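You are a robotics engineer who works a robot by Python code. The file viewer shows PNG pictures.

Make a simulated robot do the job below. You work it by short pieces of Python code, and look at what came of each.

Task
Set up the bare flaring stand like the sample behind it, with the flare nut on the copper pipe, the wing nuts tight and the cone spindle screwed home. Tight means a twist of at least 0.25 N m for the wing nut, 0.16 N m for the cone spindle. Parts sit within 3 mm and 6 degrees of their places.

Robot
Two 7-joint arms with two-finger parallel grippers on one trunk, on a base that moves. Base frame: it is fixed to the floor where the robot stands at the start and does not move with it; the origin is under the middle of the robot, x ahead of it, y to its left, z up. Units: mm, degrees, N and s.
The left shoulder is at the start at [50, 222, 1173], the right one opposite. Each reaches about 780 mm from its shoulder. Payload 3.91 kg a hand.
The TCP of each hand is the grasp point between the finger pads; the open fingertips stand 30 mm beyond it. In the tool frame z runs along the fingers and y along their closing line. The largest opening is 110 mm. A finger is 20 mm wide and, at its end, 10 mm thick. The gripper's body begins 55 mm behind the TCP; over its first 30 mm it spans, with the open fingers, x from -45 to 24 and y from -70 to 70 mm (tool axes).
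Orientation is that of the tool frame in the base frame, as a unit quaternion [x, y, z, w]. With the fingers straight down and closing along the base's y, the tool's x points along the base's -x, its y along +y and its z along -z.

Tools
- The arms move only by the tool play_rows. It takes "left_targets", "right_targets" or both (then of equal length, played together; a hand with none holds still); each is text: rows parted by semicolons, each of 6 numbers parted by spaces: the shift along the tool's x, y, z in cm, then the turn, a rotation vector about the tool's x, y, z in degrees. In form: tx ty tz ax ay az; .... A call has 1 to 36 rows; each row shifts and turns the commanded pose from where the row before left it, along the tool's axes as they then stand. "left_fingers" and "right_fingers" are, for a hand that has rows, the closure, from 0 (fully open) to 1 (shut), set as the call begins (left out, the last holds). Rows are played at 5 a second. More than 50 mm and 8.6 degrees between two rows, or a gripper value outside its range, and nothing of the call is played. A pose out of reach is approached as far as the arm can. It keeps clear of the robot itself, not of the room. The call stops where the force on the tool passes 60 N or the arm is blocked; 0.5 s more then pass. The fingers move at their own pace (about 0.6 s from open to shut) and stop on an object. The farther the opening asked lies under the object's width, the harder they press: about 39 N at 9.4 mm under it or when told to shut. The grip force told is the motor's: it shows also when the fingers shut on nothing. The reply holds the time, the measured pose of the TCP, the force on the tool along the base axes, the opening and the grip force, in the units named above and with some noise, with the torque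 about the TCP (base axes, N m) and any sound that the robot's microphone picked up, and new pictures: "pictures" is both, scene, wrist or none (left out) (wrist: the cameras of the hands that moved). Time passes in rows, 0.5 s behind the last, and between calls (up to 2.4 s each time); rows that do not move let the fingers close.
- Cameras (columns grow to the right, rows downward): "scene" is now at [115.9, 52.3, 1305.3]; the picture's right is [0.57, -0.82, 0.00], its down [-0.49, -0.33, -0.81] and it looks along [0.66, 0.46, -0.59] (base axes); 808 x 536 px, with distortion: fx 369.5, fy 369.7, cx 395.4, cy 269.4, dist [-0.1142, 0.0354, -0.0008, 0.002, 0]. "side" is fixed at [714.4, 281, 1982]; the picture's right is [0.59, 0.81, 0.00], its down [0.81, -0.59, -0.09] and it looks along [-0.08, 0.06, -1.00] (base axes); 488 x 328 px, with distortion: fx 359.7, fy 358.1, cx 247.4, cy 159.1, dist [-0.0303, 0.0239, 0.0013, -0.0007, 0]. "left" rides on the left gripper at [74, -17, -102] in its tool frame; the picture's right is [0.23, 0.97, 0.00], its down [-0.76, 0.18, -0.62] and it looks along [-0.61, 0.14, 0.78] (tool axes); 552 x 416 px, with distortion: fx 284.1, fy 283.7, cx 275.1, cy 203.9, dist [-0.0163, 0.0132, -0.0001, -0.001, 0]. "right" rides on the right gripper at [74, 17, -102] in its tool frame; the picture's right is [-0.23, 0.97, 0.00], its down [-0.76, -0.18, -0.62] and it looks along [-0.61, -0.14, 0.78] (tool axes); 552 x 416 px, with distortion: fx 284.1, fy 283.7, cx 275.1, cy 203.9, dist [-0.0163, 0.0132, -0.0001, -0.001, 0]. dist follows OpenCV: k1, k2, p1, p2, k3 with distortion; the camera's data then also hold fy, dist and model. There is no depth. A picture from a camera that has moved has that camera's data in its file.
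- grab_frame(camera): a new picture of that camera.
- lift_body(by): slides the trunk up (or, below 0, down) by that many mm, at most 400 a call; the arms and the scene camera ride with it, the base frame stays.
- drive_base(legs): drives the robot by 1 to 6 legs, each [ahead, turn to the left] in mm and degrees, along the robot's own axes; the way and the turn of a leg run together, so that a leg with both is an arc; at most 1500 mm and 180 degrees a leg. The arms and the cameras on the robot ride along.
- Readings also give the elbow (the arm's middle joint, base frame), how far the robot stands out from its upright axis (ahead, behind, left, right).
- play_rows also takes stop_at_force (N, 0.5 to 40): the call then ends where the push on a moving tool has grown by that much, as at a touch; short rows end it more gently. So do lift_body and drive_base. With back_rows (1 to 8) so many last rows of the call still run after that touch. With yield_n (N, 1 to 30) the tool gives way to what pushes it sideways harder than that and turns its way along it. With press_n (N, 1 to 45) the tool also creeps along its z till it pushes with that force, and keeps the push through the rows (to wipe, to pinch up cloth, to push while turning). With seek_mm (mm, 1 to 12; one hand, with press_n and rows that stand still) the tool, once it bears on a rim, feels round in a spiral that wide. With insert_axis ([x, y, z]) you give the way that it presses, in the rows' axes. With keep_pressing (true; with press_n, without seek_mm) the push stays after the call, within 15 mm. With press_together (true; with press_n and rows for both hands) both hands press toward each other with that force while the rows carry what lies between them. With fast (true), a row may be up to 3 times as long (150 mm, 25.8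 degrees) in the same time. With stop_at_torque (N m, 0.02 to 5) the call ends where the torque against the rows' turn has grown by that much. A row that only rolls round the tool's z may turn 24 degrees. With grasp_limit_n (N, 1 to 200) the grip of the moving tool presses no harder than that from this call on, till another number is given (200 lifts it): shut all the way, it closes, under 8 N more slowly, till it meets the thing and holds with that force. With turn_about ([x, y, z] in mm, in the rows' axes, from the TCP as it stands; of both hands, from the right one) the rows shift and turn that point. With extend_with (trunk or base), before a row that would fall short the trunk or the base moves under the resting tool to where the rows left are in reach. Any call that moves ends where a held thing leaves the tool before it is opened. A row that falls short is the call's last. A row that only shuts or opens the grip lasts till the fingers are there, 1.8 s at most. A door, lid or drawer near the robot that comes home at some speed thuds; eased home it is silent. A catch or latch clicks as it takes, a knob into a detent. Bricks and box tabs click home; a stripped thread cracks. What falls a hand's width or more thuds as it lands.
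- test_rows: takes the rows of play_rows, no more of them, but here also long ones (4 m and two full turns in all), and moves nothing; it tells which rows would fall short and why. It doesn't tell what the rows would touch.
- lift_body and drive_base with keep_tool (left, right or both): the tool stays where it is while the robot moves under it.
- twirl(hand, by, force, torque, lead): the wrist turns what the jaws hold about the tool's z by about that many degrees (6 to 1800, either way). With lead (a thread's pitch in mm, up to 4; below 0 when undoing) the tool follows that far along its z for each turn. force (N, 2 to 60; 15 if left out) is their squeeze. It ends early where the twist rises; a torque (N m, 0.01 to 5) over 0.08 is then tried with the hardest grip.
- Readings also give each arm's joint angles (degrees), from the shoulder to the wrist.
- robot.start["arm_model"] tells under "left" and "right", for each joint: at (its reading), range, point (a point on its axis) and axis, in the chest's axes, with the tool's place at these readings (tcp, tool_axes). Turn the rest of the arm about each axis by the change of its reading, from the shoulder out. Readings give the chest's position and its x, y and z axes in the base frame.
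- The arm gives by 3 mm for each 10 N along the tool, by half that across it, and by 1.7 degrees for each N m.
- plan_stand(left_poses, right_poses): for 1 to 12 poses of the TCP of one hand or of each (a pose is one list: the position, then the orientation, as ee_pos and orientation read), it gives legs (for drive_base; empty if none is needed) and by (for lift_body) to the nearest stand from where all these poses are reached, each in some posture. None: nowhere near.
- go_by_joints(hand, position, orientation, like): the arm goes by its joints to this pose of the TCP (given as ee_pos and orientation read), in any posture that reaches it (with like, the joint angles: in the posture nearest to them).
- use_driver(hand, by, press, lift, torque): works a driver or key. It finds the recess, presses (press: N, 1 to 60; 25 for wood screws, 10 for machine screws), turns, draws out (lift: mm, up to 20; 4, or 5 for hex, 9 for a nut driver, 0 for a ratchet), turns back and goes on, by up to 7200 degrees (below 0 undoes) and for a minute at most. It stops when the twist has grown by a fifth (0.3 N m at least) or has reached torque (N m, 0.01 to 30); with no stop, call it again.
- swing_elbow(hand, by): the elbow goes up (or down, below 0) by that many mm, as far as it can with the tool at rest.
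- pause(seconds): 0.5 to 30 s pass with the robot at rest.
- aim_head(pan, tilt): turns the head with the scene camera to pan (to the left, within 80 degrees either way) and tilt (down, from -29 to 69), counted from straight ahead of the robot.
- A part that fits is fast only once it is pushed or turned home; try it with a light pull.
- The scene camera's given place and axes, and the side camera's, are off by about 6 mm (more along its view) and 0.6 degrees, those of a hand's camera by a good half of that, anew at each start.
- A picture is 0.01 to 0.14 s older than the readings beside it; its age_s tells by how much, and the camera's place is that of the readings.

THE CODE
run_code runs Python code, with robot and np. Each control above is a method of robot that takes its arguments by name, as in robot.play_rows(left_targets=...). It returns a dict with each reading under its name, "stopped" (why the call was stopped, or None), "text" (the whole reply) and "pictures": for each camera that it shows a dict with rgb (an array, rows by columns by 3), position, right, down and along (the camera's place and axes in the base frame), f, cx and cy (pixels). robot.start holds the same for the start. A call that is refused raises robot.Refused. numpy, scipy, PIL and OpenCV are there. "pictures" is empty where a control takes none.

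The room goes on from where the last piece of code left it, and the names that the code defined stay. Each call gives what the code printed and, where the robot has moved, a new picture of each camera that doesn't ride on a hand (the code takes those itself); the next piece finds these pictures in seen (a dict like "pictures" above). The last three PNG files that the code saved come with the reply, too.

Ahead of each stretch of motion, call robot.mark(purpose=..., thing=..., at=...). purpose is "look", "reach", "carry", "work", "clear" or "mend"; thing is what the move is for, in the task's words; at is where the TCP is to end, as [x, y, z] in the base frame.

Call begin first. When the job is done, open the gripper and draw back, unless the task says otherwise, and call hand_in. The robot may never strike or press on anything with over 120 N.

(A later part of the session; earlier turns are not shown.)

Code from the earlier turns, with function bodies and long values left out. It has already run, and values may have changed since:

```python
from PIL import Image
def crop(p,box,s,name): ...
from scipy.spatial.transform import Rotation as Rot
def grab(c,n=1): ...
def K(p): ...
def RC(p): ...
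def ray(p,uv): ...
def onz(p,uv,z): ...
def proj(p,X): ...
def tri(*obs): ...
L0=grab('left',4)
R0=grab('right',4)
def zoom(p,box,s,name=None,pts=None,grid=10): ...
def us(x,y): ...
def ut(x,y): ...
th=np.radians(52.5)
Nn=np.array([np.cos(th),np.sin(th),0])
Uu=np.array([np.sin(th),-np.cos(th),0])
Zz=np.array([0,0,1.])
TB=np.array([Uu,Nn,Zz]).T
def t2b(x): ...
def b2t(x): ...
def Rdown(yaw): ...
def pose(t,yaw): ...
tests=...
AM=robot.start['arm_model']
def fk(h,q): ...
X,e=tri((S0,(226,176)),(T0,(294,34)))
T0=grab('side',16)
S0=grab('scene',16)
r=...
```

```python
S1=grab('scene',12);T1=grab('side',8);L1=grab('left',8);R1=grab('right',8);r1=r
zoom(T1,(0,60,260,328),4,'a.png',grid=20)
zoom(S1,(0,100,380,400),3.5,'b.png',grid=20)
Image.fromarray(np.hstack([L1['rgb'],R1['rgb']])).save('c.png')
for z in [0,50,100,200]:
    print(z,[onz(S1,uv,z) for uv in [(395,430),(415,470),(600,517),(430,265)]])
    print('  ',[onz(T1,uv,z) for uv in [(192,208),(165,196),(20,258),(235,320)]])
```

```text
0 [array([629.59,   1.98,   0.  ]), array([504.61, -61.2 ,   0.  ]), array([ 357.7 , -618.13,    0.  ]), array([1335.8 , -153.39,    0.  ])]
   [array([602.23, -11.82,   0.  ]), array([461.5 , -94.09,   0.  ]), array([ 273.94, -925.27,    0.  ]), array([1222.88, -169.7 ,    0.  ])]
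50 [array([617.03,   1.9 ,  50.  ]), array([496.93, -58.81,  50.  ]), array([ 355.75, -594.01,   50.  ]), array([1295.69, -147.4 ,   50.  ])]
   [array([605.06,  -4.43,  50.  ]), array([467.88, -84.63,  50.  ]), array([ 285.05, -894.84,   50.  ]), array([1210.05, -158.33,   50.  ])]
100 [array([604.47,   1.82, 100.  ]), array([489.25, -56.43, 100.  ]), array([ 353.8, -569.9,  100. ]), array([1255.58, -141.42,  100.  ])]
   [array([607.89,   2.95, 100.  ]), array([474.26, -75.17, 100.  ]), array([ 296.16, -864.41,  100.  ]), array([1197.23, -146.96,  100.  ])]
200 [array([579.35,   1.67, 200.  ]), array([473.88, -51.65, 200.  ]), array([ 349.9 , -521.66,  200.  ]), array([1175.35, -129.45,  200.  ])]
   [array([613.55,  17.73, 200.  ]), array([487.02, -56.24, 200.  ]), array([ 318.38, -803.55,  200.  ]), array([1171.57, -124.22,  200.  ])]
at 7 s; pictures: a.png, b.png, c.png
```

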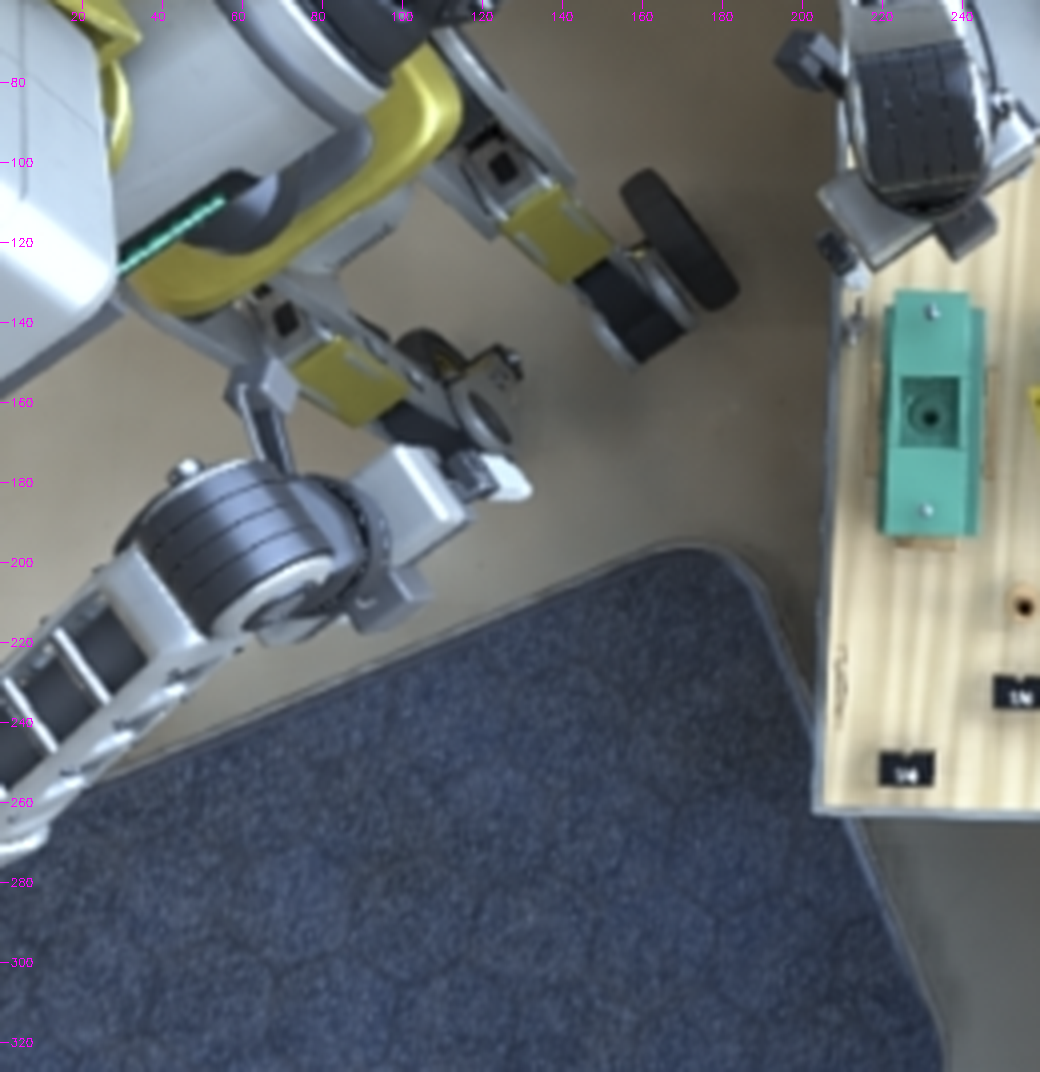

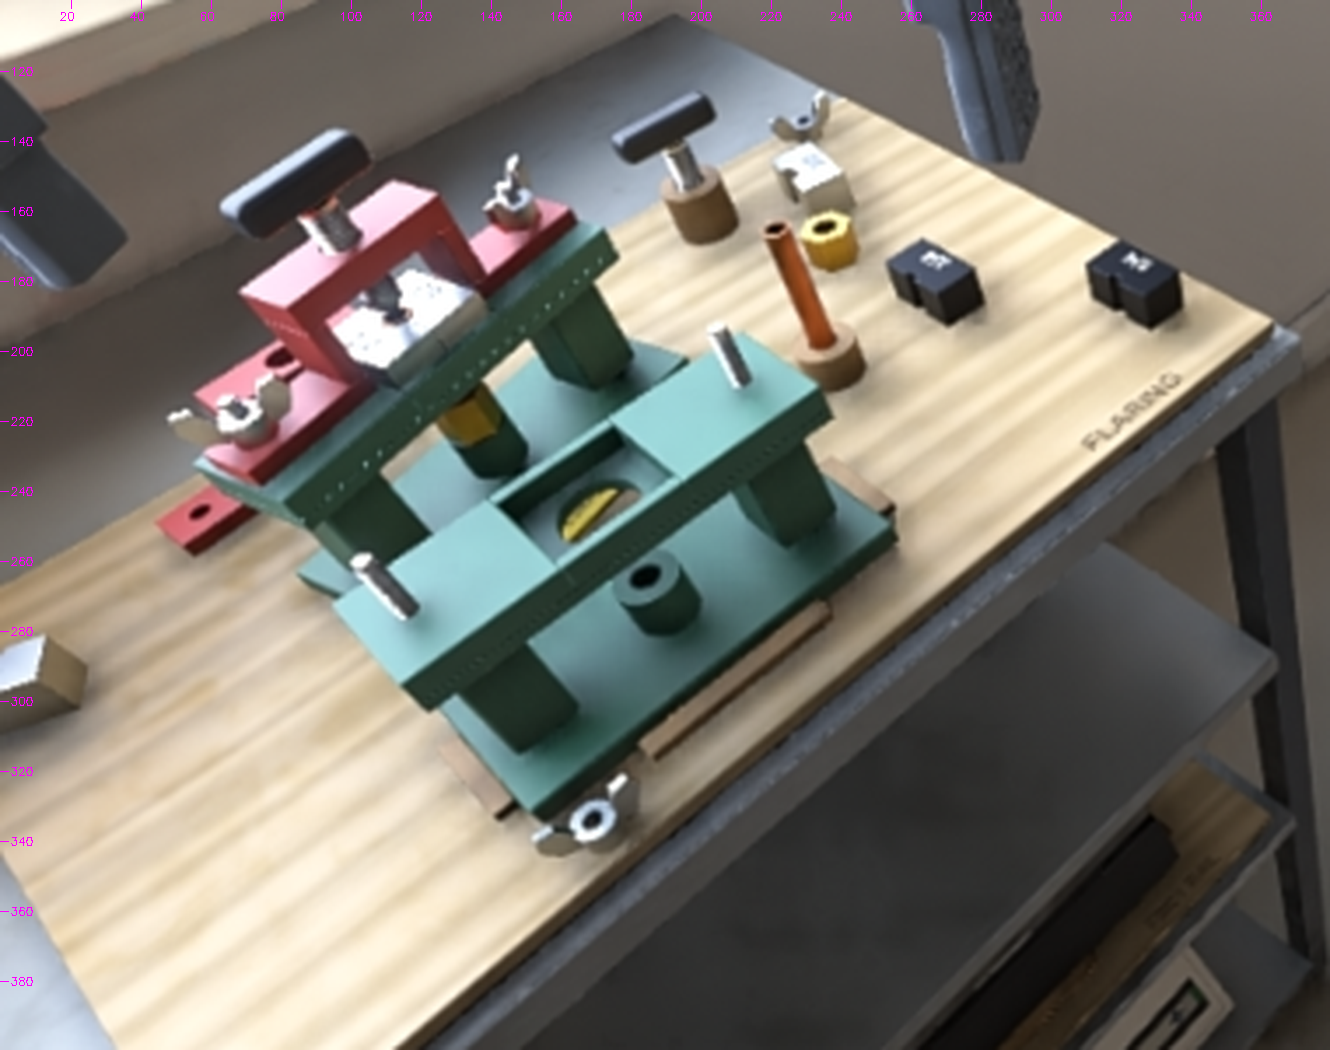

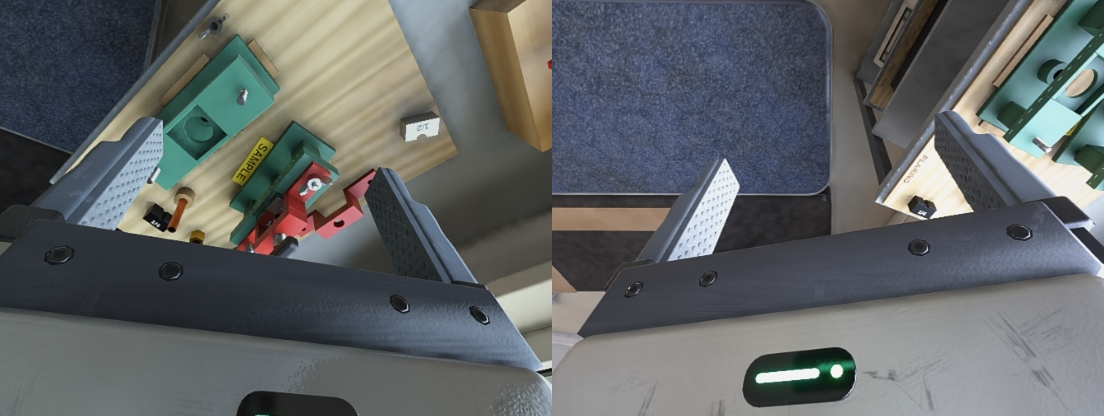

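```python
tests={'Rall':dict(right_poses=[pose((570,875,895),0),pose((308,611,980),0),pose((308,611,1080),0),pose((445,683,960),0)]),
'R1':dict(right_poses=[pose((567,870,895),0)]),
'R1b':dict(right_poses=[pose((567,870,895),0),pose((268,856,930),90),pose((104,805,900),60),pose((237,545,895),0)]),
'R3':dict(right_poses=[pose((308,611,980),0),pose((445,683,960),0),pose((503,758,900),0),pose((530,810,900),90)]),
'Lall':dict(left_poses=[pose((100,810,895),0),pose((308,611,980),0),pose((237,545,895),0),pose((268,856,920),0)]),
'LR':dict(left_poses=[pose((100,810,895),0),pose((308,611,980),0)],right_poses=[pose((530,810,900),0),pose((308,611,980),0)]),
'LR2':dict(left_poses=[pose((100,810,895),0),pose((308,611,980),0)],right_poses=[pose((567,870,895),0),pose((308,611,980),0)])}
def endof(legs,x=188.2,y=0,h=0):
    for d,a in legs:
        x+=d*np.cos(np.radians(h+a/2));y+=d*np.sin(np.radians(h+a/2));h+=a
    return b2t([x,y,0]),h
for k,v in tests.items():
    o=robot.plan_stand(**v);print(k,o['legs'],o['by'],endof(o['legs']) if o['legs'] is not None else '')
for n in [800,850,900,925,950,975,1000,1050,1100]:
    o=robot.plan_stand(right_poses=[pose((300,n,980),0)],left_poses=[pose((-140,n,1100),0)]);print(n,o['legs'],o['by'],endof(o['legs']) if o['legs'] is not None else '')
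```

```text
Rall None None 
R1 None None 
R1b None None 
R3 [[0.0, -90.0], [-75.0, 0.0], [0.0, 180.0]] -100.0 (array([103.65, 174.07,   0.  ]), 90.0)
Lall [[0.0, -90.0], [-75.0, 0.0], [0.0, 75.0]] 0.0 (array([103.65, 174.07,   0.  ]), -15.0)
LR None None 
LR2 None None 
800 None None 
850 None None 
900 None None 
925 None None 
950 None None 
975 None None 
1000 None None 
1050 None None 
1100 None None
at 7 s; pictures: scene, side
```

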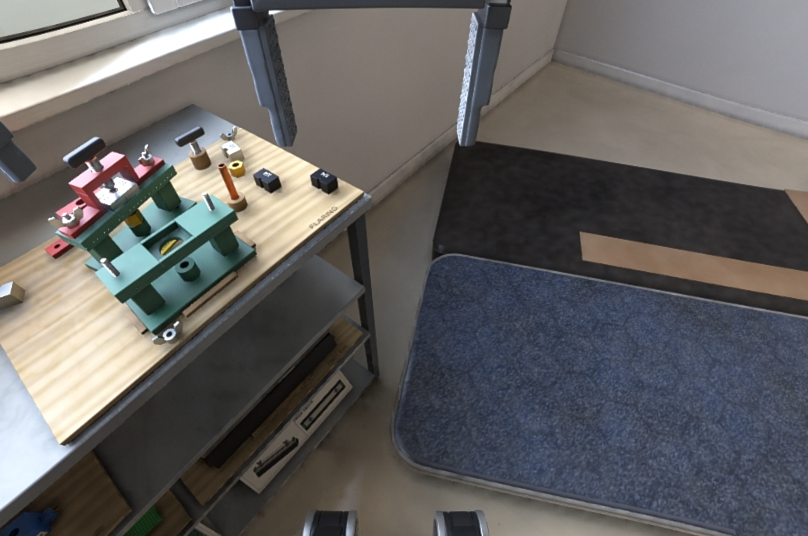

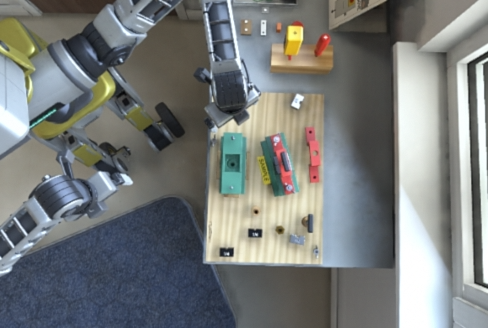

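```python
import time
t0=time.time()
for u,n in [(-100,950),(-100,1000),(-100,1030),(100,950),(100,980),(100,1010),(100,1040),(100,1080),(350,900),(350,930),(350,960),(350,1000),(560,800),(560,830),(560,850),(800,500),(850,500),(900,500)]:
    o=robot.plan_stand(right_poses=[pose((u,n,980),0)]);print(u,n,o['legs'],o['by'],endof(o['legs']) if o['legs'] is not None else '')
    if time.time()-t0>100:break
print(time.time()-t0)
```

```text
-100 950 None None 
-100 1000 None None 
-100 1030 None None 
100 950 None None 
100 980 None None 
100 1010 None None 
100 1040 None None 
100 1080 None None 
350 900 None None 
350 930 None None 
350 960 None None 
350 1000 None None 
560 800 [[0.0, -90.0], [-75.0, 0.0], [0.0, 180.0]] 0.0 (array([103.65, 174.07,   0.  ]), 90.0)
560 830 None None 
560 850 None None 
800 500 [[0.0, -90.0], [-75.0, 0.0], [0.0, 150.0]] 0.0 (array([103.65, 174.07,   0.  ]), 60.0)
850 500 None None 
900 500 None None 
7.782808542251587
at 7 s; pictures: scene, side
```

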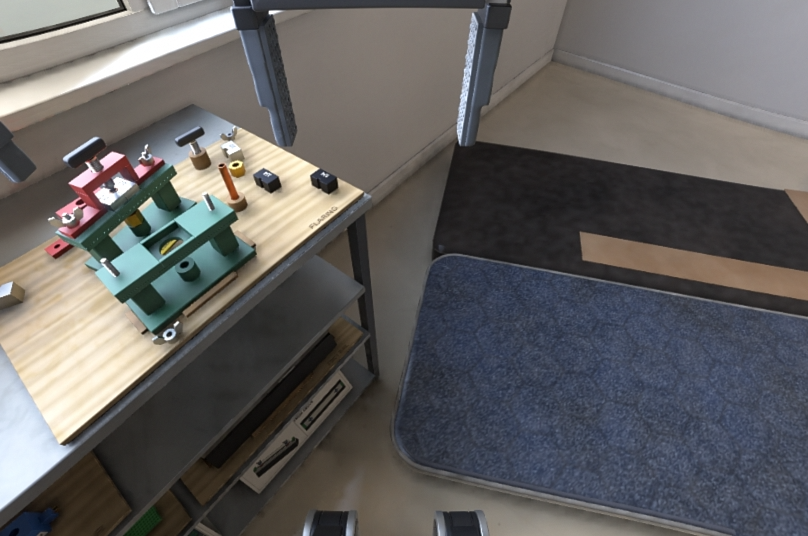

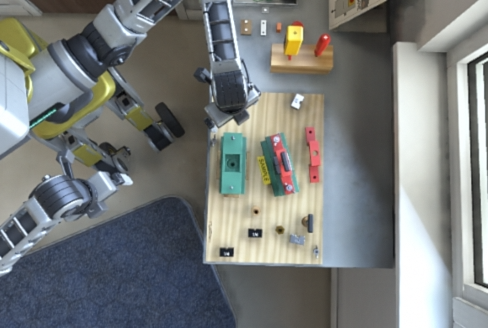

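```python
for uv in [(212,40),(208.5,130),(203,255)]: print(b2t(onz(T1,uv,850)),b2t(onz(T0,uv,850)))
for uv in [(372,197),(120,430),(0,522)]: print(b2t(onz(S1,uv,850)))
print('leg foot',b2t(onz(S1,(376,377),0)))
for z in [0,100]: print('cab',b2t(onz(T0,(75,14),z)),b2t(onz(T0,(148,15),z)))
zoom(T1,(0,0,260,80),5,'a.png',grid=20)
zoom(L1,(130,0,400,260),5,'b.png',grid=20)
```

```text
[-102.76  528.78  850.  ] [-102.76  528.78  850.  ]
[197.85 528.62 850.  ] [197.85 528.62 850.  ]
[590.32 525.88 850.  ] [590.32 525.88 850.  ]
[615.21 524.4  850.  ]
[124.62 504.04 850.  ]
[  1.5  515.38 850.  ]
leg foot [604.8  553.17   0.  ]
cab [-617.61 -370.03    0.  ] [-620.36   55.34    0.  ]
cab [-566.48 -318.17  100.  ] [-569.09   85.73  100.  ]
at 7 s; pictures: a.png, b.png
```

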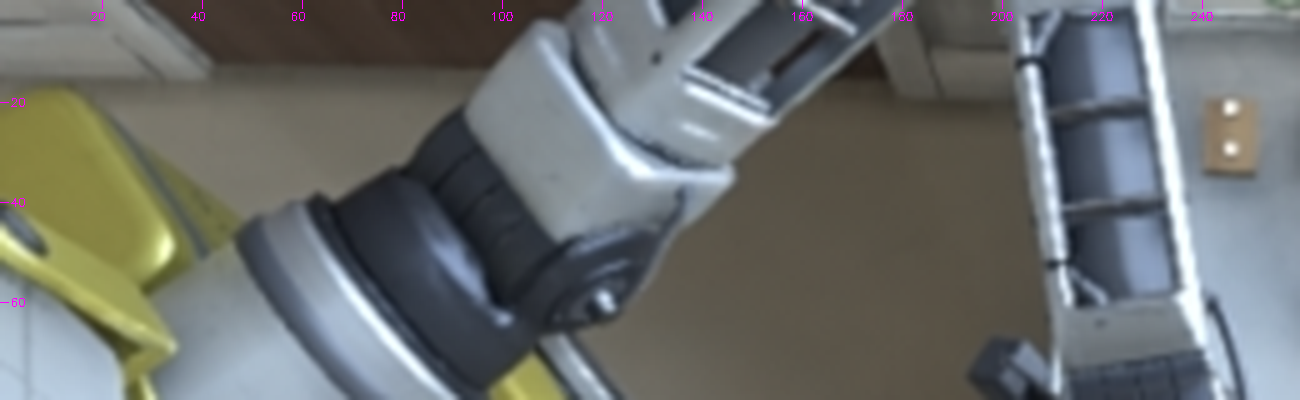

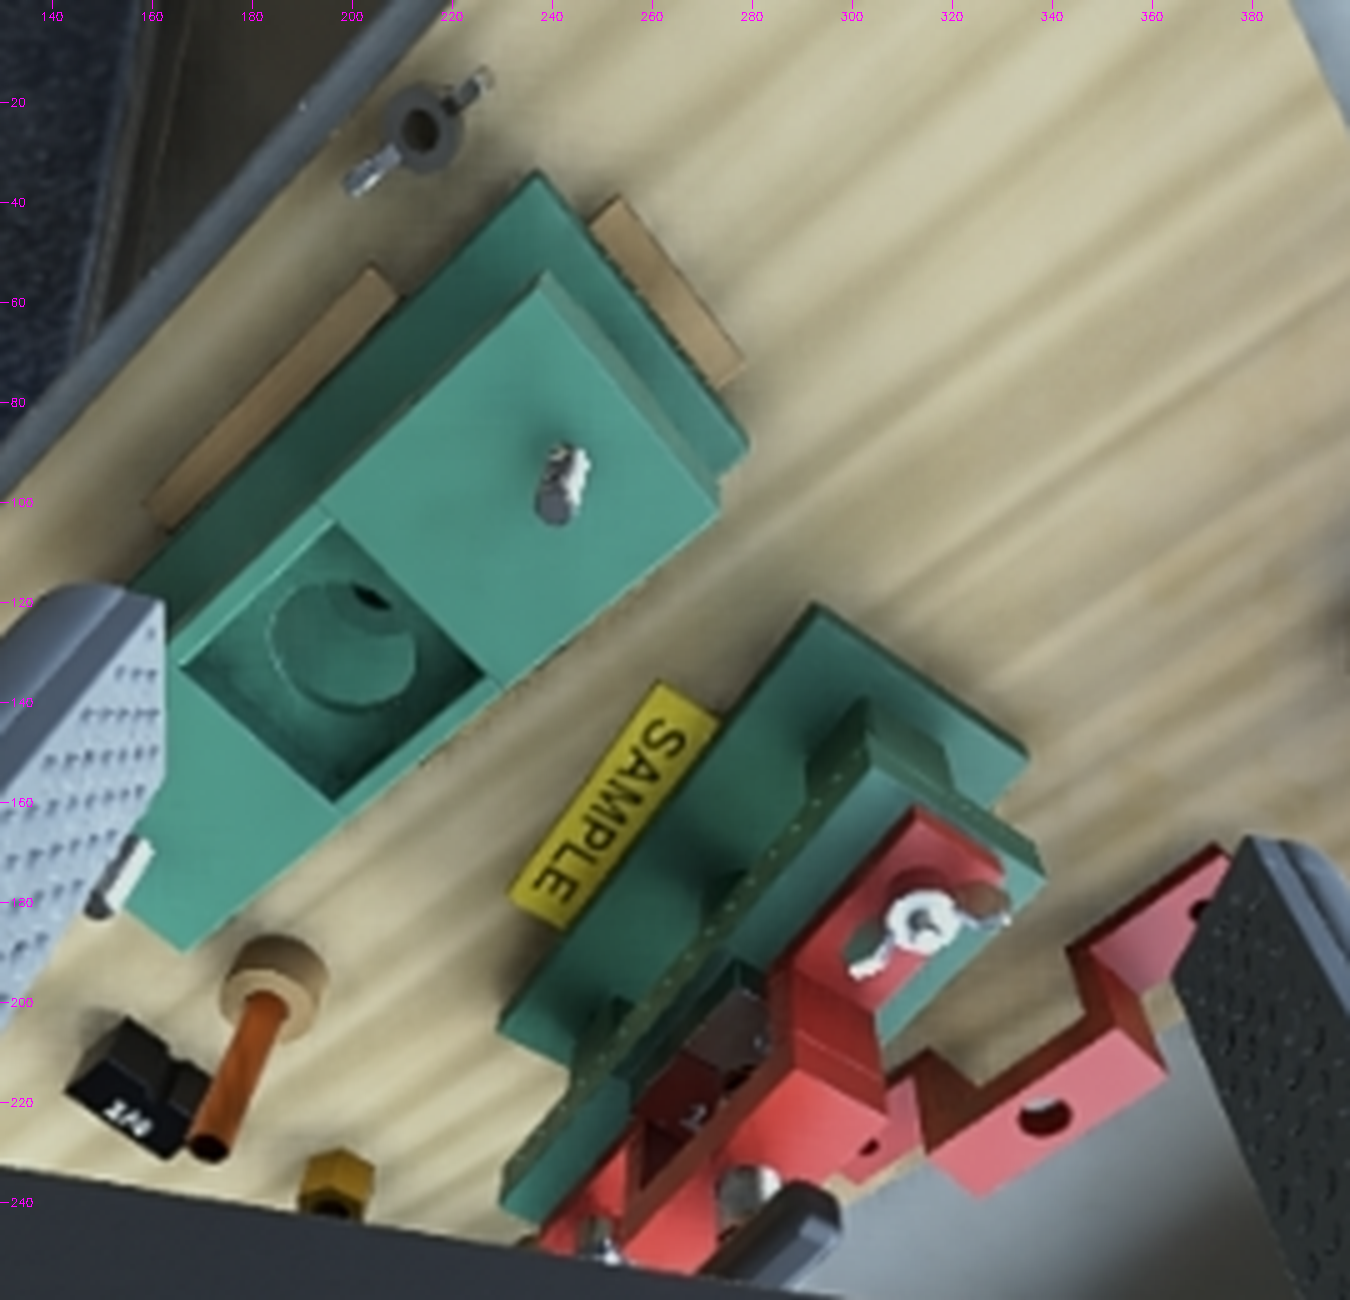

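```python
robot.mark(purpose='reach',thing='copper pipe',at=list(t2b((-15,550,1166))))
r=robot.drive_base(legs=[[0,80],[126,-10]]);print(r['text'])
print(b2t(r['chest position']))
```

```text
clock: 12.3
left_ee_pos: [-6.5, 573.9, 1132.5]
left_orientation: [-0.573, 0.819, 0.001, 0.0]
left_wrist_force: [0.3, -0.2, -0.4]
left_ft_torque: [0.02, 0.01, -0.03]
left_grip_width: 110.0
left_grip_force: 0.1
left_joint angles: [-7.0, 117.6, 19.2, 110.3, 119.4, -90.2, 26.7]
left_elbow: [-206.3, 362.4, 1312.4]
right_ee_pos: [325.1, 441.3, 1166.4]
right_orientation: [-0.573, 0.819, 0.0, 0.0]
right_wrist_force: [-0.8, 0.3, -0.2]
right_ft_torque: [-0.02, 0.04, 0.05]
right_grip_width: 109.9
right_grip_force: 0.1
right_joint angles: [106.7, 11.0, -72.7, 97.3, -70.2, 107.3, -88.0]
right_elbow: [578.6, 339.6, 1262.9]
trunk travel left (down, up): [-415.0, 67.0]
robot x, y, heading: [223.4, 114.3, 70.0]
stands out: [400.0, 293.0, 555.0, 318.0]
chest position: [219.7, 115.9, 1172.3]
chest axes: [[0.3423, 0.9396, -0.0005], [-0.9396, 0.3423, 0.0002], [0.0004, 0.0004, 1.0]]
head pan, tilt: [0.0, 52.0]
stops so far: 1
[ 103.74  225.69 1172.3 ]
at 12 s; pictures: scene, side
```

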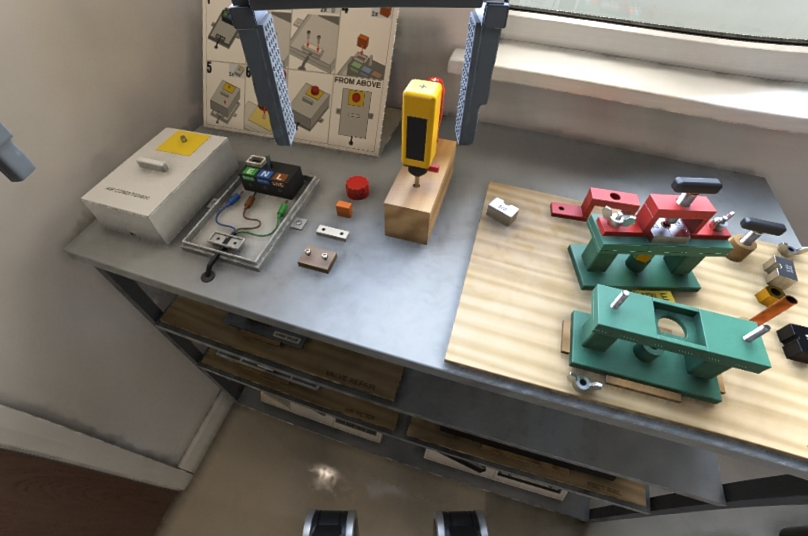

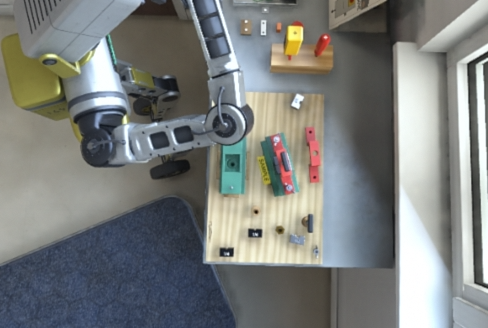

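```python
S2=grab('scene',12);R2=grab('right',8)
robot.mark(purpose='look',thing='flaring stand',at=list(r['right_ee_pos']))
r=robot.aim_head(pan=-46,tilt=46)
S3=grab('scene',16)
print({k:v for k,v in S3.items() if k!='rgb'})
zoom(S3,(280,200,540,380),5,'a.png',grid=10)
zoom(S3,(260,90,560,260),5,'b.png',grid=10)
zoom(R2,(0,0,552,416),2,'c.png',grid=50)
```

```text
{'position': array([ 311.5,  188.3, 1290. ]), 'right': array([ 0.41, -0.91,  0.  ]), 'down': array([-0.66, -0.29, -0.69]), 'along': array([ 0.63,  0.28, -0.72]), 'f': 369.5, 'cx': 395.4, 'cy': 269.4, 'fy': 369.7, 'dist': array([-0.11,  0.04, -0.  ,  0.  ,  0.  ]), 'model': 'radial', 'age_s': 0.024}
at 14 s; pictures: scene, side, a.png, b.png, c.png
```

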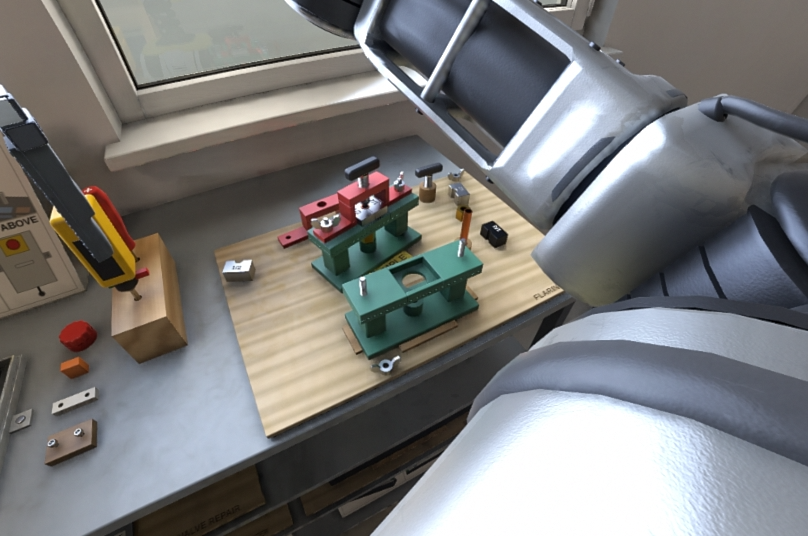

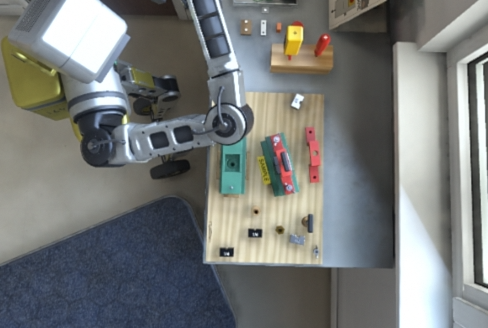

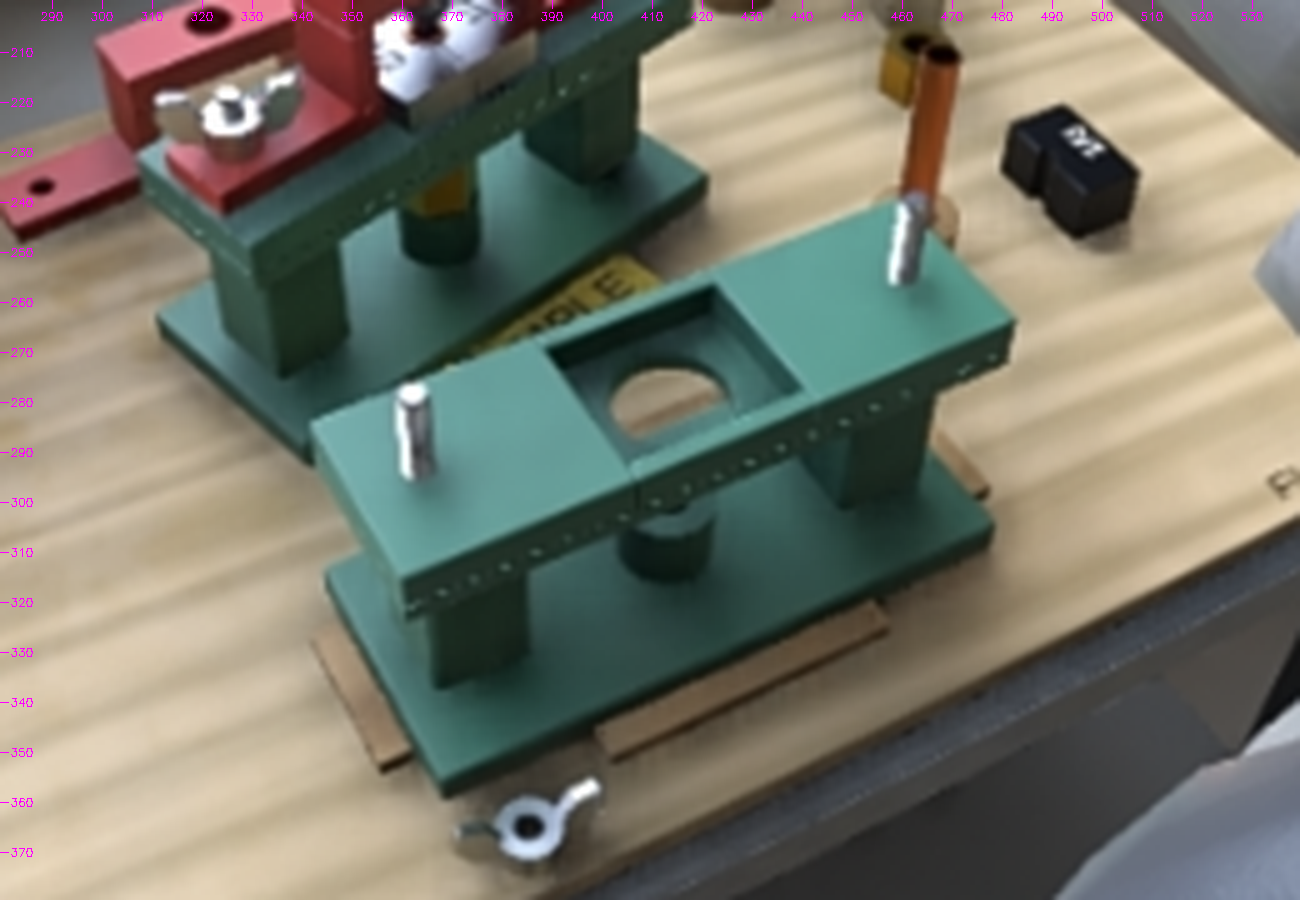

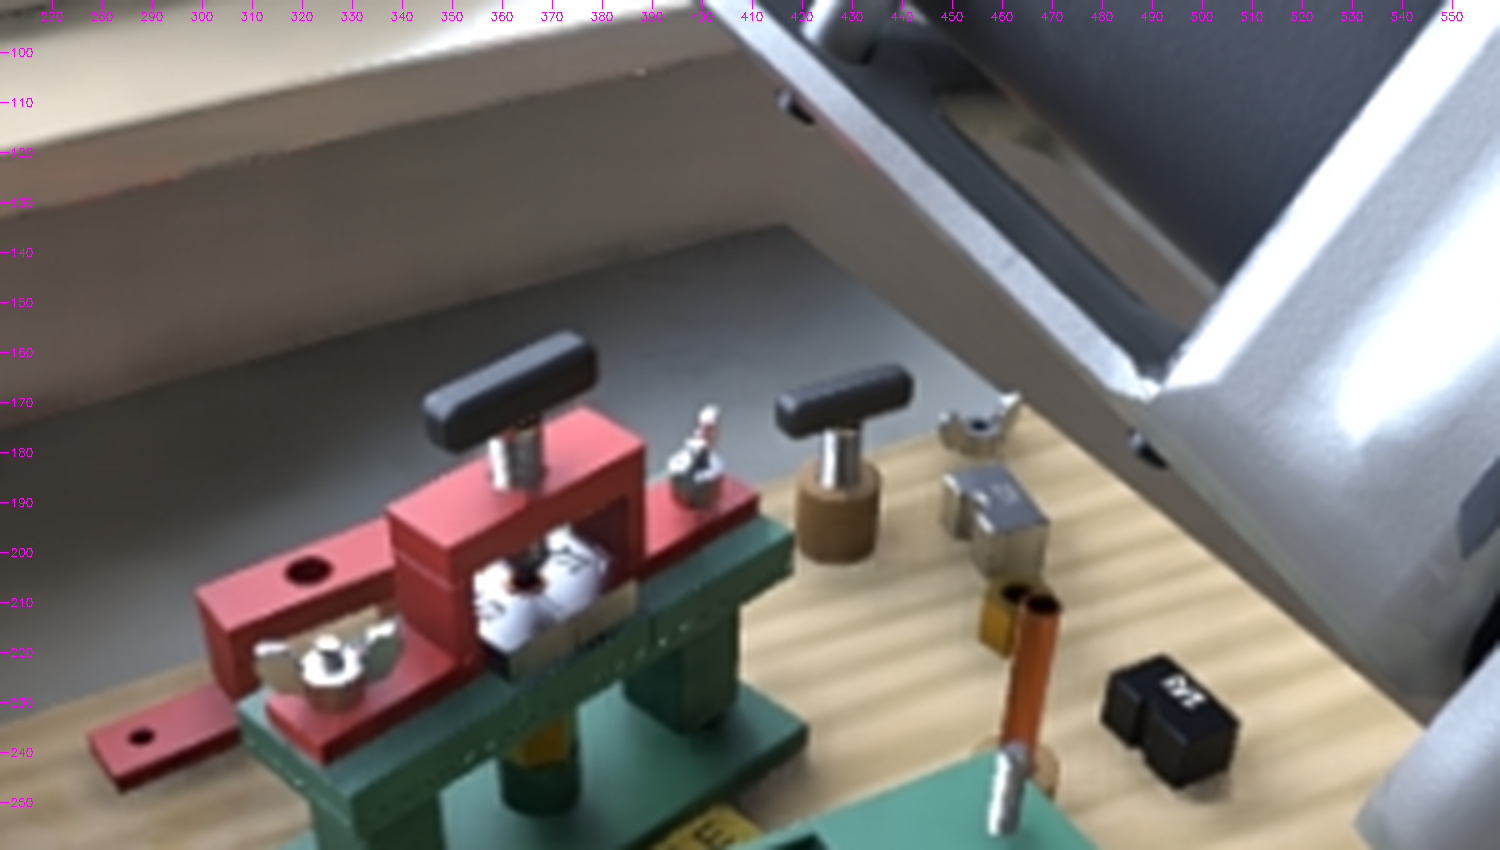

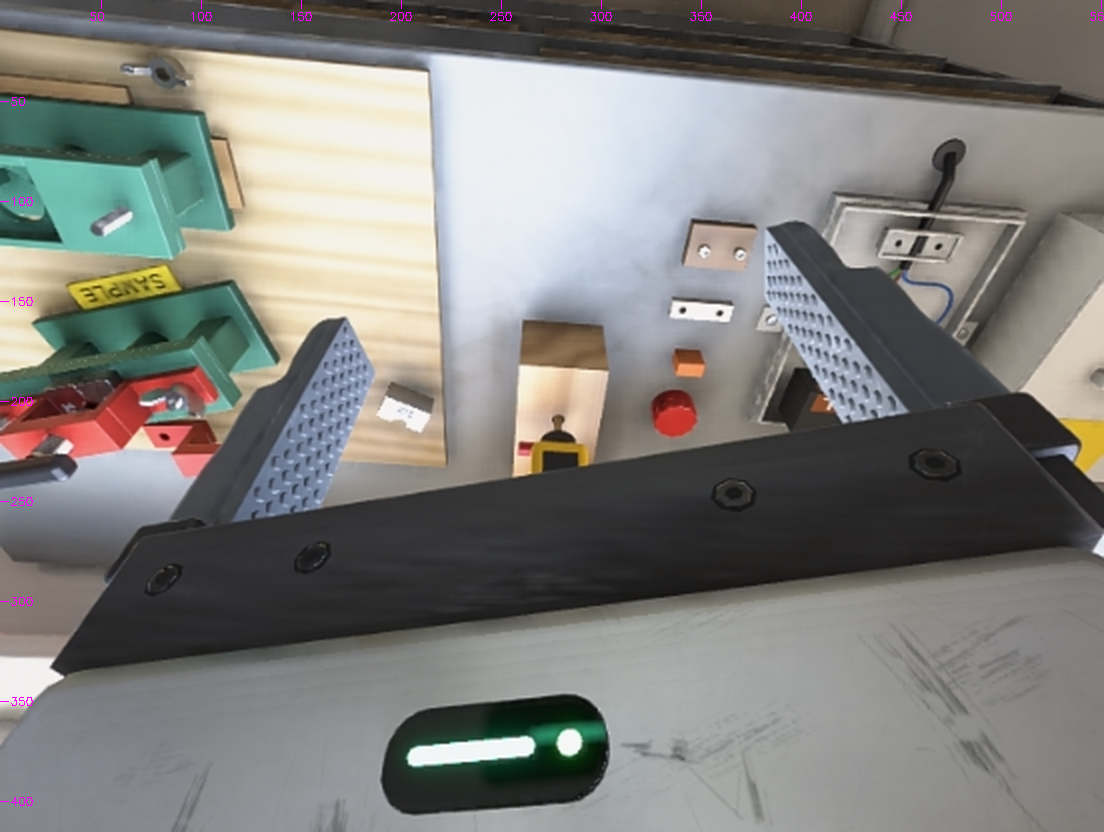

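```python
g=robot.grab_frame(camera='right');print(g.keys());print(g['text'])
TBR=Rot.from_matrix(TB)
def Ry(yaw): return Rdown(52.5+yaw)
# camera-in-tool nominal
CT={}
for h,sg in [('right',1),('left',-1)]:
    p=robot.start['pictures'].get(h) or {'right':R0,'left':L0}[h]
    CT[h]=None
def state(h,n=6):
    gs=[robot.grab_frame(camera=h) for i in range(n)]
    return gs
gs=state('right')
for g in gs:
    p=g['pictures']['right'];print(p['position'].tolist(),p['along'].tolist(),p['right'].tolist(),g.get('right_ee_pos'),g.get('right_orientation'),g.get('clock'))
print(r['text'])
```

```text
dict_keys(['stopped', 'text', 'taken', 'pictures'])
taken
[282.5, 377.1, 1268.0] [0.3399, 0.5202, -0.7835] [-0.8374, 0.5465, -0.0005] None None None
[282.5, 377.1, 1268.0] [0.3399, 0.5202, -0.7835] [-0.8374, 0.5465, -0.0005] None None None
[282.5, 377.1, 1268.0] [0.3399, 0.5202, -0.7835] [-0.8374, 0.5465, -0.0005] None None None
[282.5, 377.1, 1268.0] [0.3399, 0.5202, -0.7835] [-0.8374, 0.5465, -0.0005] None None None
[282.5, 377.1, 1268.0] [0.3399, 0.5202, -0.7835] [-0.8374, 0.5465, -0.0005] None None None
[282.5, 377.1, 1268.0] [0.3399, 0.5202, -0.7835] [-0.8374, 0.5465, -0.0005] None None None
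clock: 13.9
left_ee_pos: [-6.5, 574.0, 1132.6]
left_orientation: [-0.573, 0.819, 0.0, 0.0]
left_wrist_force: [0.6, -0.4, -0.2]
left_ft_torque: [0.01, 0.0, -0.01]
left_grip_width: 110.0
left_grip_force: 0.1
left_joint angles: [-7.0, 117.6, 19.2, 110.3, 119.4, -90.2, 26.7]
left_elbow: [-203.3, 360.4, 1314.3]
right_ee_pos: [324.8, 441.4, 1166.6]
right_orientation: [-0.573, 0.819, 0.0, 0.0]
right_wrist_force: [-0.1, 0.4, -0.1]
right_ft_torque: [-0.01, -0.01, 0.02]
right_grip_width: 109.9
right_grip_force: 0.0
right_joint angles: [106.7, 10.9, -72.7, 97.3, -70.2, 107.3, -88.0]
right_elbow: [577.9, 341.3, 1264.5]
trunk travel left (down, up): [-415.0, 67.0]
robot x, y, heading: [223.6, 114.8, 70.0]
stands out: [400.0, 293.0, 555.0, 317.0]
chest position: [219.5, 116.0, 1172.3]
chest axes: [[0.3425, 0.9395, 0.0], [-0.9395, 0.3425, 0.0], [0.0, 0.0, 1.0]]
head pan, tilt: [-46.0, 46.0]
stops so far: 1
at 14 s; pictures: none, as the robot has not moved
```

```python
from scipy.spatial.transform import Slerp
from scipy.interpolate import PchipInterpolator
def _ct(sg):
    a=np.arcsin(0.2267);e=np.arcsin(0.6233)
    right=np.array([-sg*np.sin(a),np.cos(a),0]);rad=np.array([np.cos(a),sg*np.sin(a),0])
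    along=-rad*np.sin(e)+Zz*np.cos(e);down=np.cross(along,right)
    return np.array([right,down,along]).T, rad*76+np.array([0,0,-102.])
CT={'right':_ct(1),'left':_ct(-1)}
def toolof(p,h):   # tool pose in table frame from a hand picture
    Rt=RC(p)@CT[h][0].T; t=p['position']-Rt@CT[h][1]
    return b2t(t),TB.T@Rt
def cur(h): return toolof(robot.grab_frame(camera=h)['pictures'][h],h)
def Y(yaw): return (Rot.from_euler('z',90+yaw,degrees=True)*Rot.from_quat([0,1,0,0])).as_matrix()   # table frame
def yawof(Rm): return (np.degrees(np.arctan2(-Rm[1,0],-Rm[0,0]))-90+180)%360-180
def mkrows(poses):
    rows=[]
    for (p0,R0_),(p1,R1_) in zip(poses[:-1],poses[1:]):
        rows.append(list(R0_.T@(p1-p0)/10)+list(Rot.from_matrix(R0_.T@R1_).as_rotvec(degrees=True)))
    return rows
def txt(rows): return '; '.join(' '.join('%.4f'%v for v in r) for r in rows)
def path(h,wps,v=32,w=7.0,start=None,ease=True,nmin=1):
    p0,R0_=start or cur(h)
    Ps=[p0]+[np.array(a,float) for a,b in wps];Rs=[R0_]
    for a,b in wps: Rs.append(Rs[-1] if b is None else (Y(b) if np.isscalar(b) else b))
    s=[0]
    for i in range(1,len(Ps)):
        s.append(s[-1]+max(np.linalg.norm(Ps[i]-Ps[i-1])/v,np.degrees(Rot.from_matrix(Rs[i-1].T@Rs[i]).magnitude())/w,1e-3))
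    s=np.array(s);f=PchipInterpolator(s,np.array(Ps));sl=Slerp(s,Rot.from_matrix(np.array(Rs)))
    n=max(nmin,int(np.ceil(s[-1]+(1.4 if ease and s[-1]>1.5 else 0))))
    while True:
        wt=np.ones(n)
        if ease and n>=3:
            wt[0]=.5;wt[-1]=.35
            if n>=5: wt[-2]=.75
        ss=np.clip(np.r_[0,np.cumsum(wt)]/wt.sum()*s[-1],0,s[-1])
        poses=[(f(x),sl(x).as_matrix()) for x in ss];rows=mkrows(poses);A=np.array(rows)
        if np.linalg.norm(A[:,:3],axis=1).max()<4.9 and np.linalg.norm(A[:,3:],axis=1).max()<8.5: return rows
        n+=1
def show(r,h):
    p,Rm=cur(h)
    print(h,'t',r['clock'],'pos',p,'yaw %.2f'%yawof(Rm),'tilt',np.degrees(Rm[:2,2]),'read',b2t(r[h+'_ee_pos']),'\n  F',b2t(r[h+'_wrist_force']),'T',b2t(r[h+'_ft_torque']),'grip',r[h+'_grip_width'],r[h+'_grip_force'],'q',r[h+'_joint angles'],'elbow',b2t(r[h+'_elbow']),'chest z',r['chest position'][2])
    ls=r['text'].split('\n');i=[k for k,l in enumerate(ls) if l.startswith('head pan')][0]
    print('  ',' | '.join(ls[i+1:]))
def fing(wd): return float(np.clip(1-wd/110,0,1))
def go(h,wps,v=32,w=7.0,open=None,still=0,ease=True,nmin=1,**kw):
    global r
    rows=path(h,wps,v,w,ease=ease,nmin=nmin)+[[0]*6]*still
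    a={h+'_targets':txt(rows)}
    if open is not None: a[h+'_fingers']=fing(open)
    r=robot.play_rows(**a,**kw);show(r,h);return r
def test(h,wps):
    poses=[cur(h)]
    for a,b in wps: poses.append((np.array(a,float),poses[-1][1] if b is None else (Y(b) if np.isscalar(b) else b)))
    print(robot.test_rows(**{h+'_targets':txt(mkrows(poses))})['text'])
def mark(pu,thing,t): robot.mark(purpose=pu,thing=thing,at=[float(x) for x in t2b(t)])
print(cur('right'),yawof(cur('right')[1]),cur('left'))
test('right',[((345,600,1060),-90),((446,683,1005),-90),((446,683,962),-90),((446,683,1110),-90),((308,611,1110),-90),((308,611,975),-90)])
test('right',[((345,600,1060),-90),((503,758,1000),-60),((503,758,900),-60),((530,810,1000),-90),((530,810,900),-100),((477,841,1050),-90),((477,841,950),-90),((268,856,1100),-90),((268,856,930),-90),((104,805,1000),-25),((104,805,900),-25),((567,870,1000),-90),((567,870,895),-90)])
```

```text
(array([ -11.17,  546.68, 1165.82]), array([[ 0.3 , -0.95,  0.  ],
       [-0.95, -0.3 , -0.  ],
       [ 0.  ,  0.  , -1.  ]])) 17.475383596378208 (array([-353.41,  451.86, 1133.46]), array([[ 0.3 , -0.95, -0.  ],
       [-0.95, -0.3 ,  0.  ],
       [-0.  ,  0.  , -1.  ]]))
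every row is in reach
right hand would fall short: row 12, 13 (row 12: the arm is stretched; short by 8.0 mm and 1.0 degrees; no clear posture reaches the last pose from here; it does with the base 100.0 mm ahead and 0.0 to the left; it does with the tool turned by [24.0, -18.0, 0.0] degrees about the base axes; with extend_with the robot looks for a place from which the rows are in reach)
at 14 s; pictures: scene, side
```

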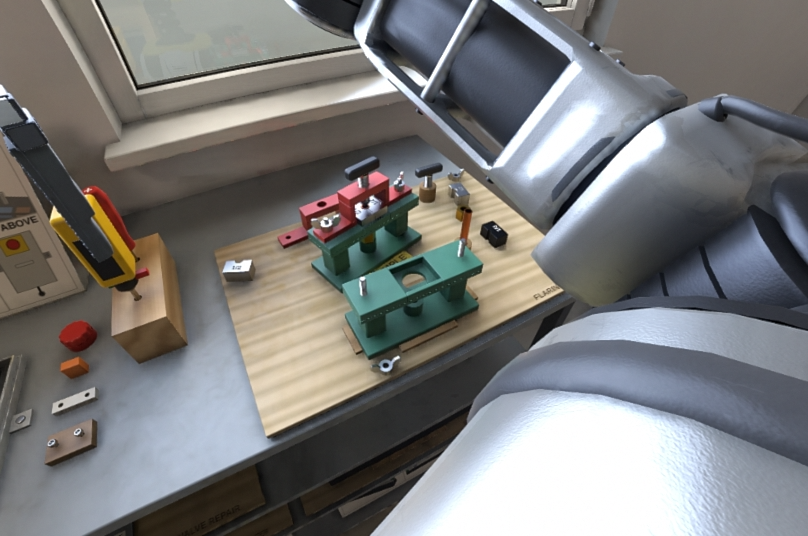

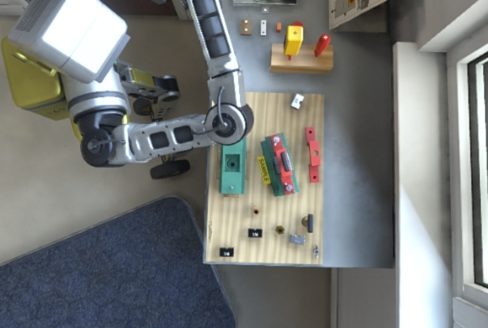

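```python
mark('reach','copper pipe',(446,683,962))
go('right',[((335,600,1060),-90)],v=36,w=8)
R3=grab('right',8);S4=grab('scene',8)
zoom(R3,(0,0,552,416),2,'a.png',grid=50)
zoom(R3,(160,0,400,220),6,'b.png',grid=10)
```

```text
right t 17.3 pos [ 335.61  602.94 1059.09] yaw -90.28 tilt [-0.19  0.21] read [ 336.45  603.16 1061.1 ] 
  F [-1.08 -0.07 -0.3 ] T [-0.01  0.04 -0.01] grip 109.9 0.1 q [106.9, 88.3, -89.2, 132.1, -77.5, 102.5, -27.1] elbow [ 579.35  455.14 1182.4 ] chest z 1173.4
   stops so far: 1
at 17 s; pictures: scene, side, a.png, b.png
```

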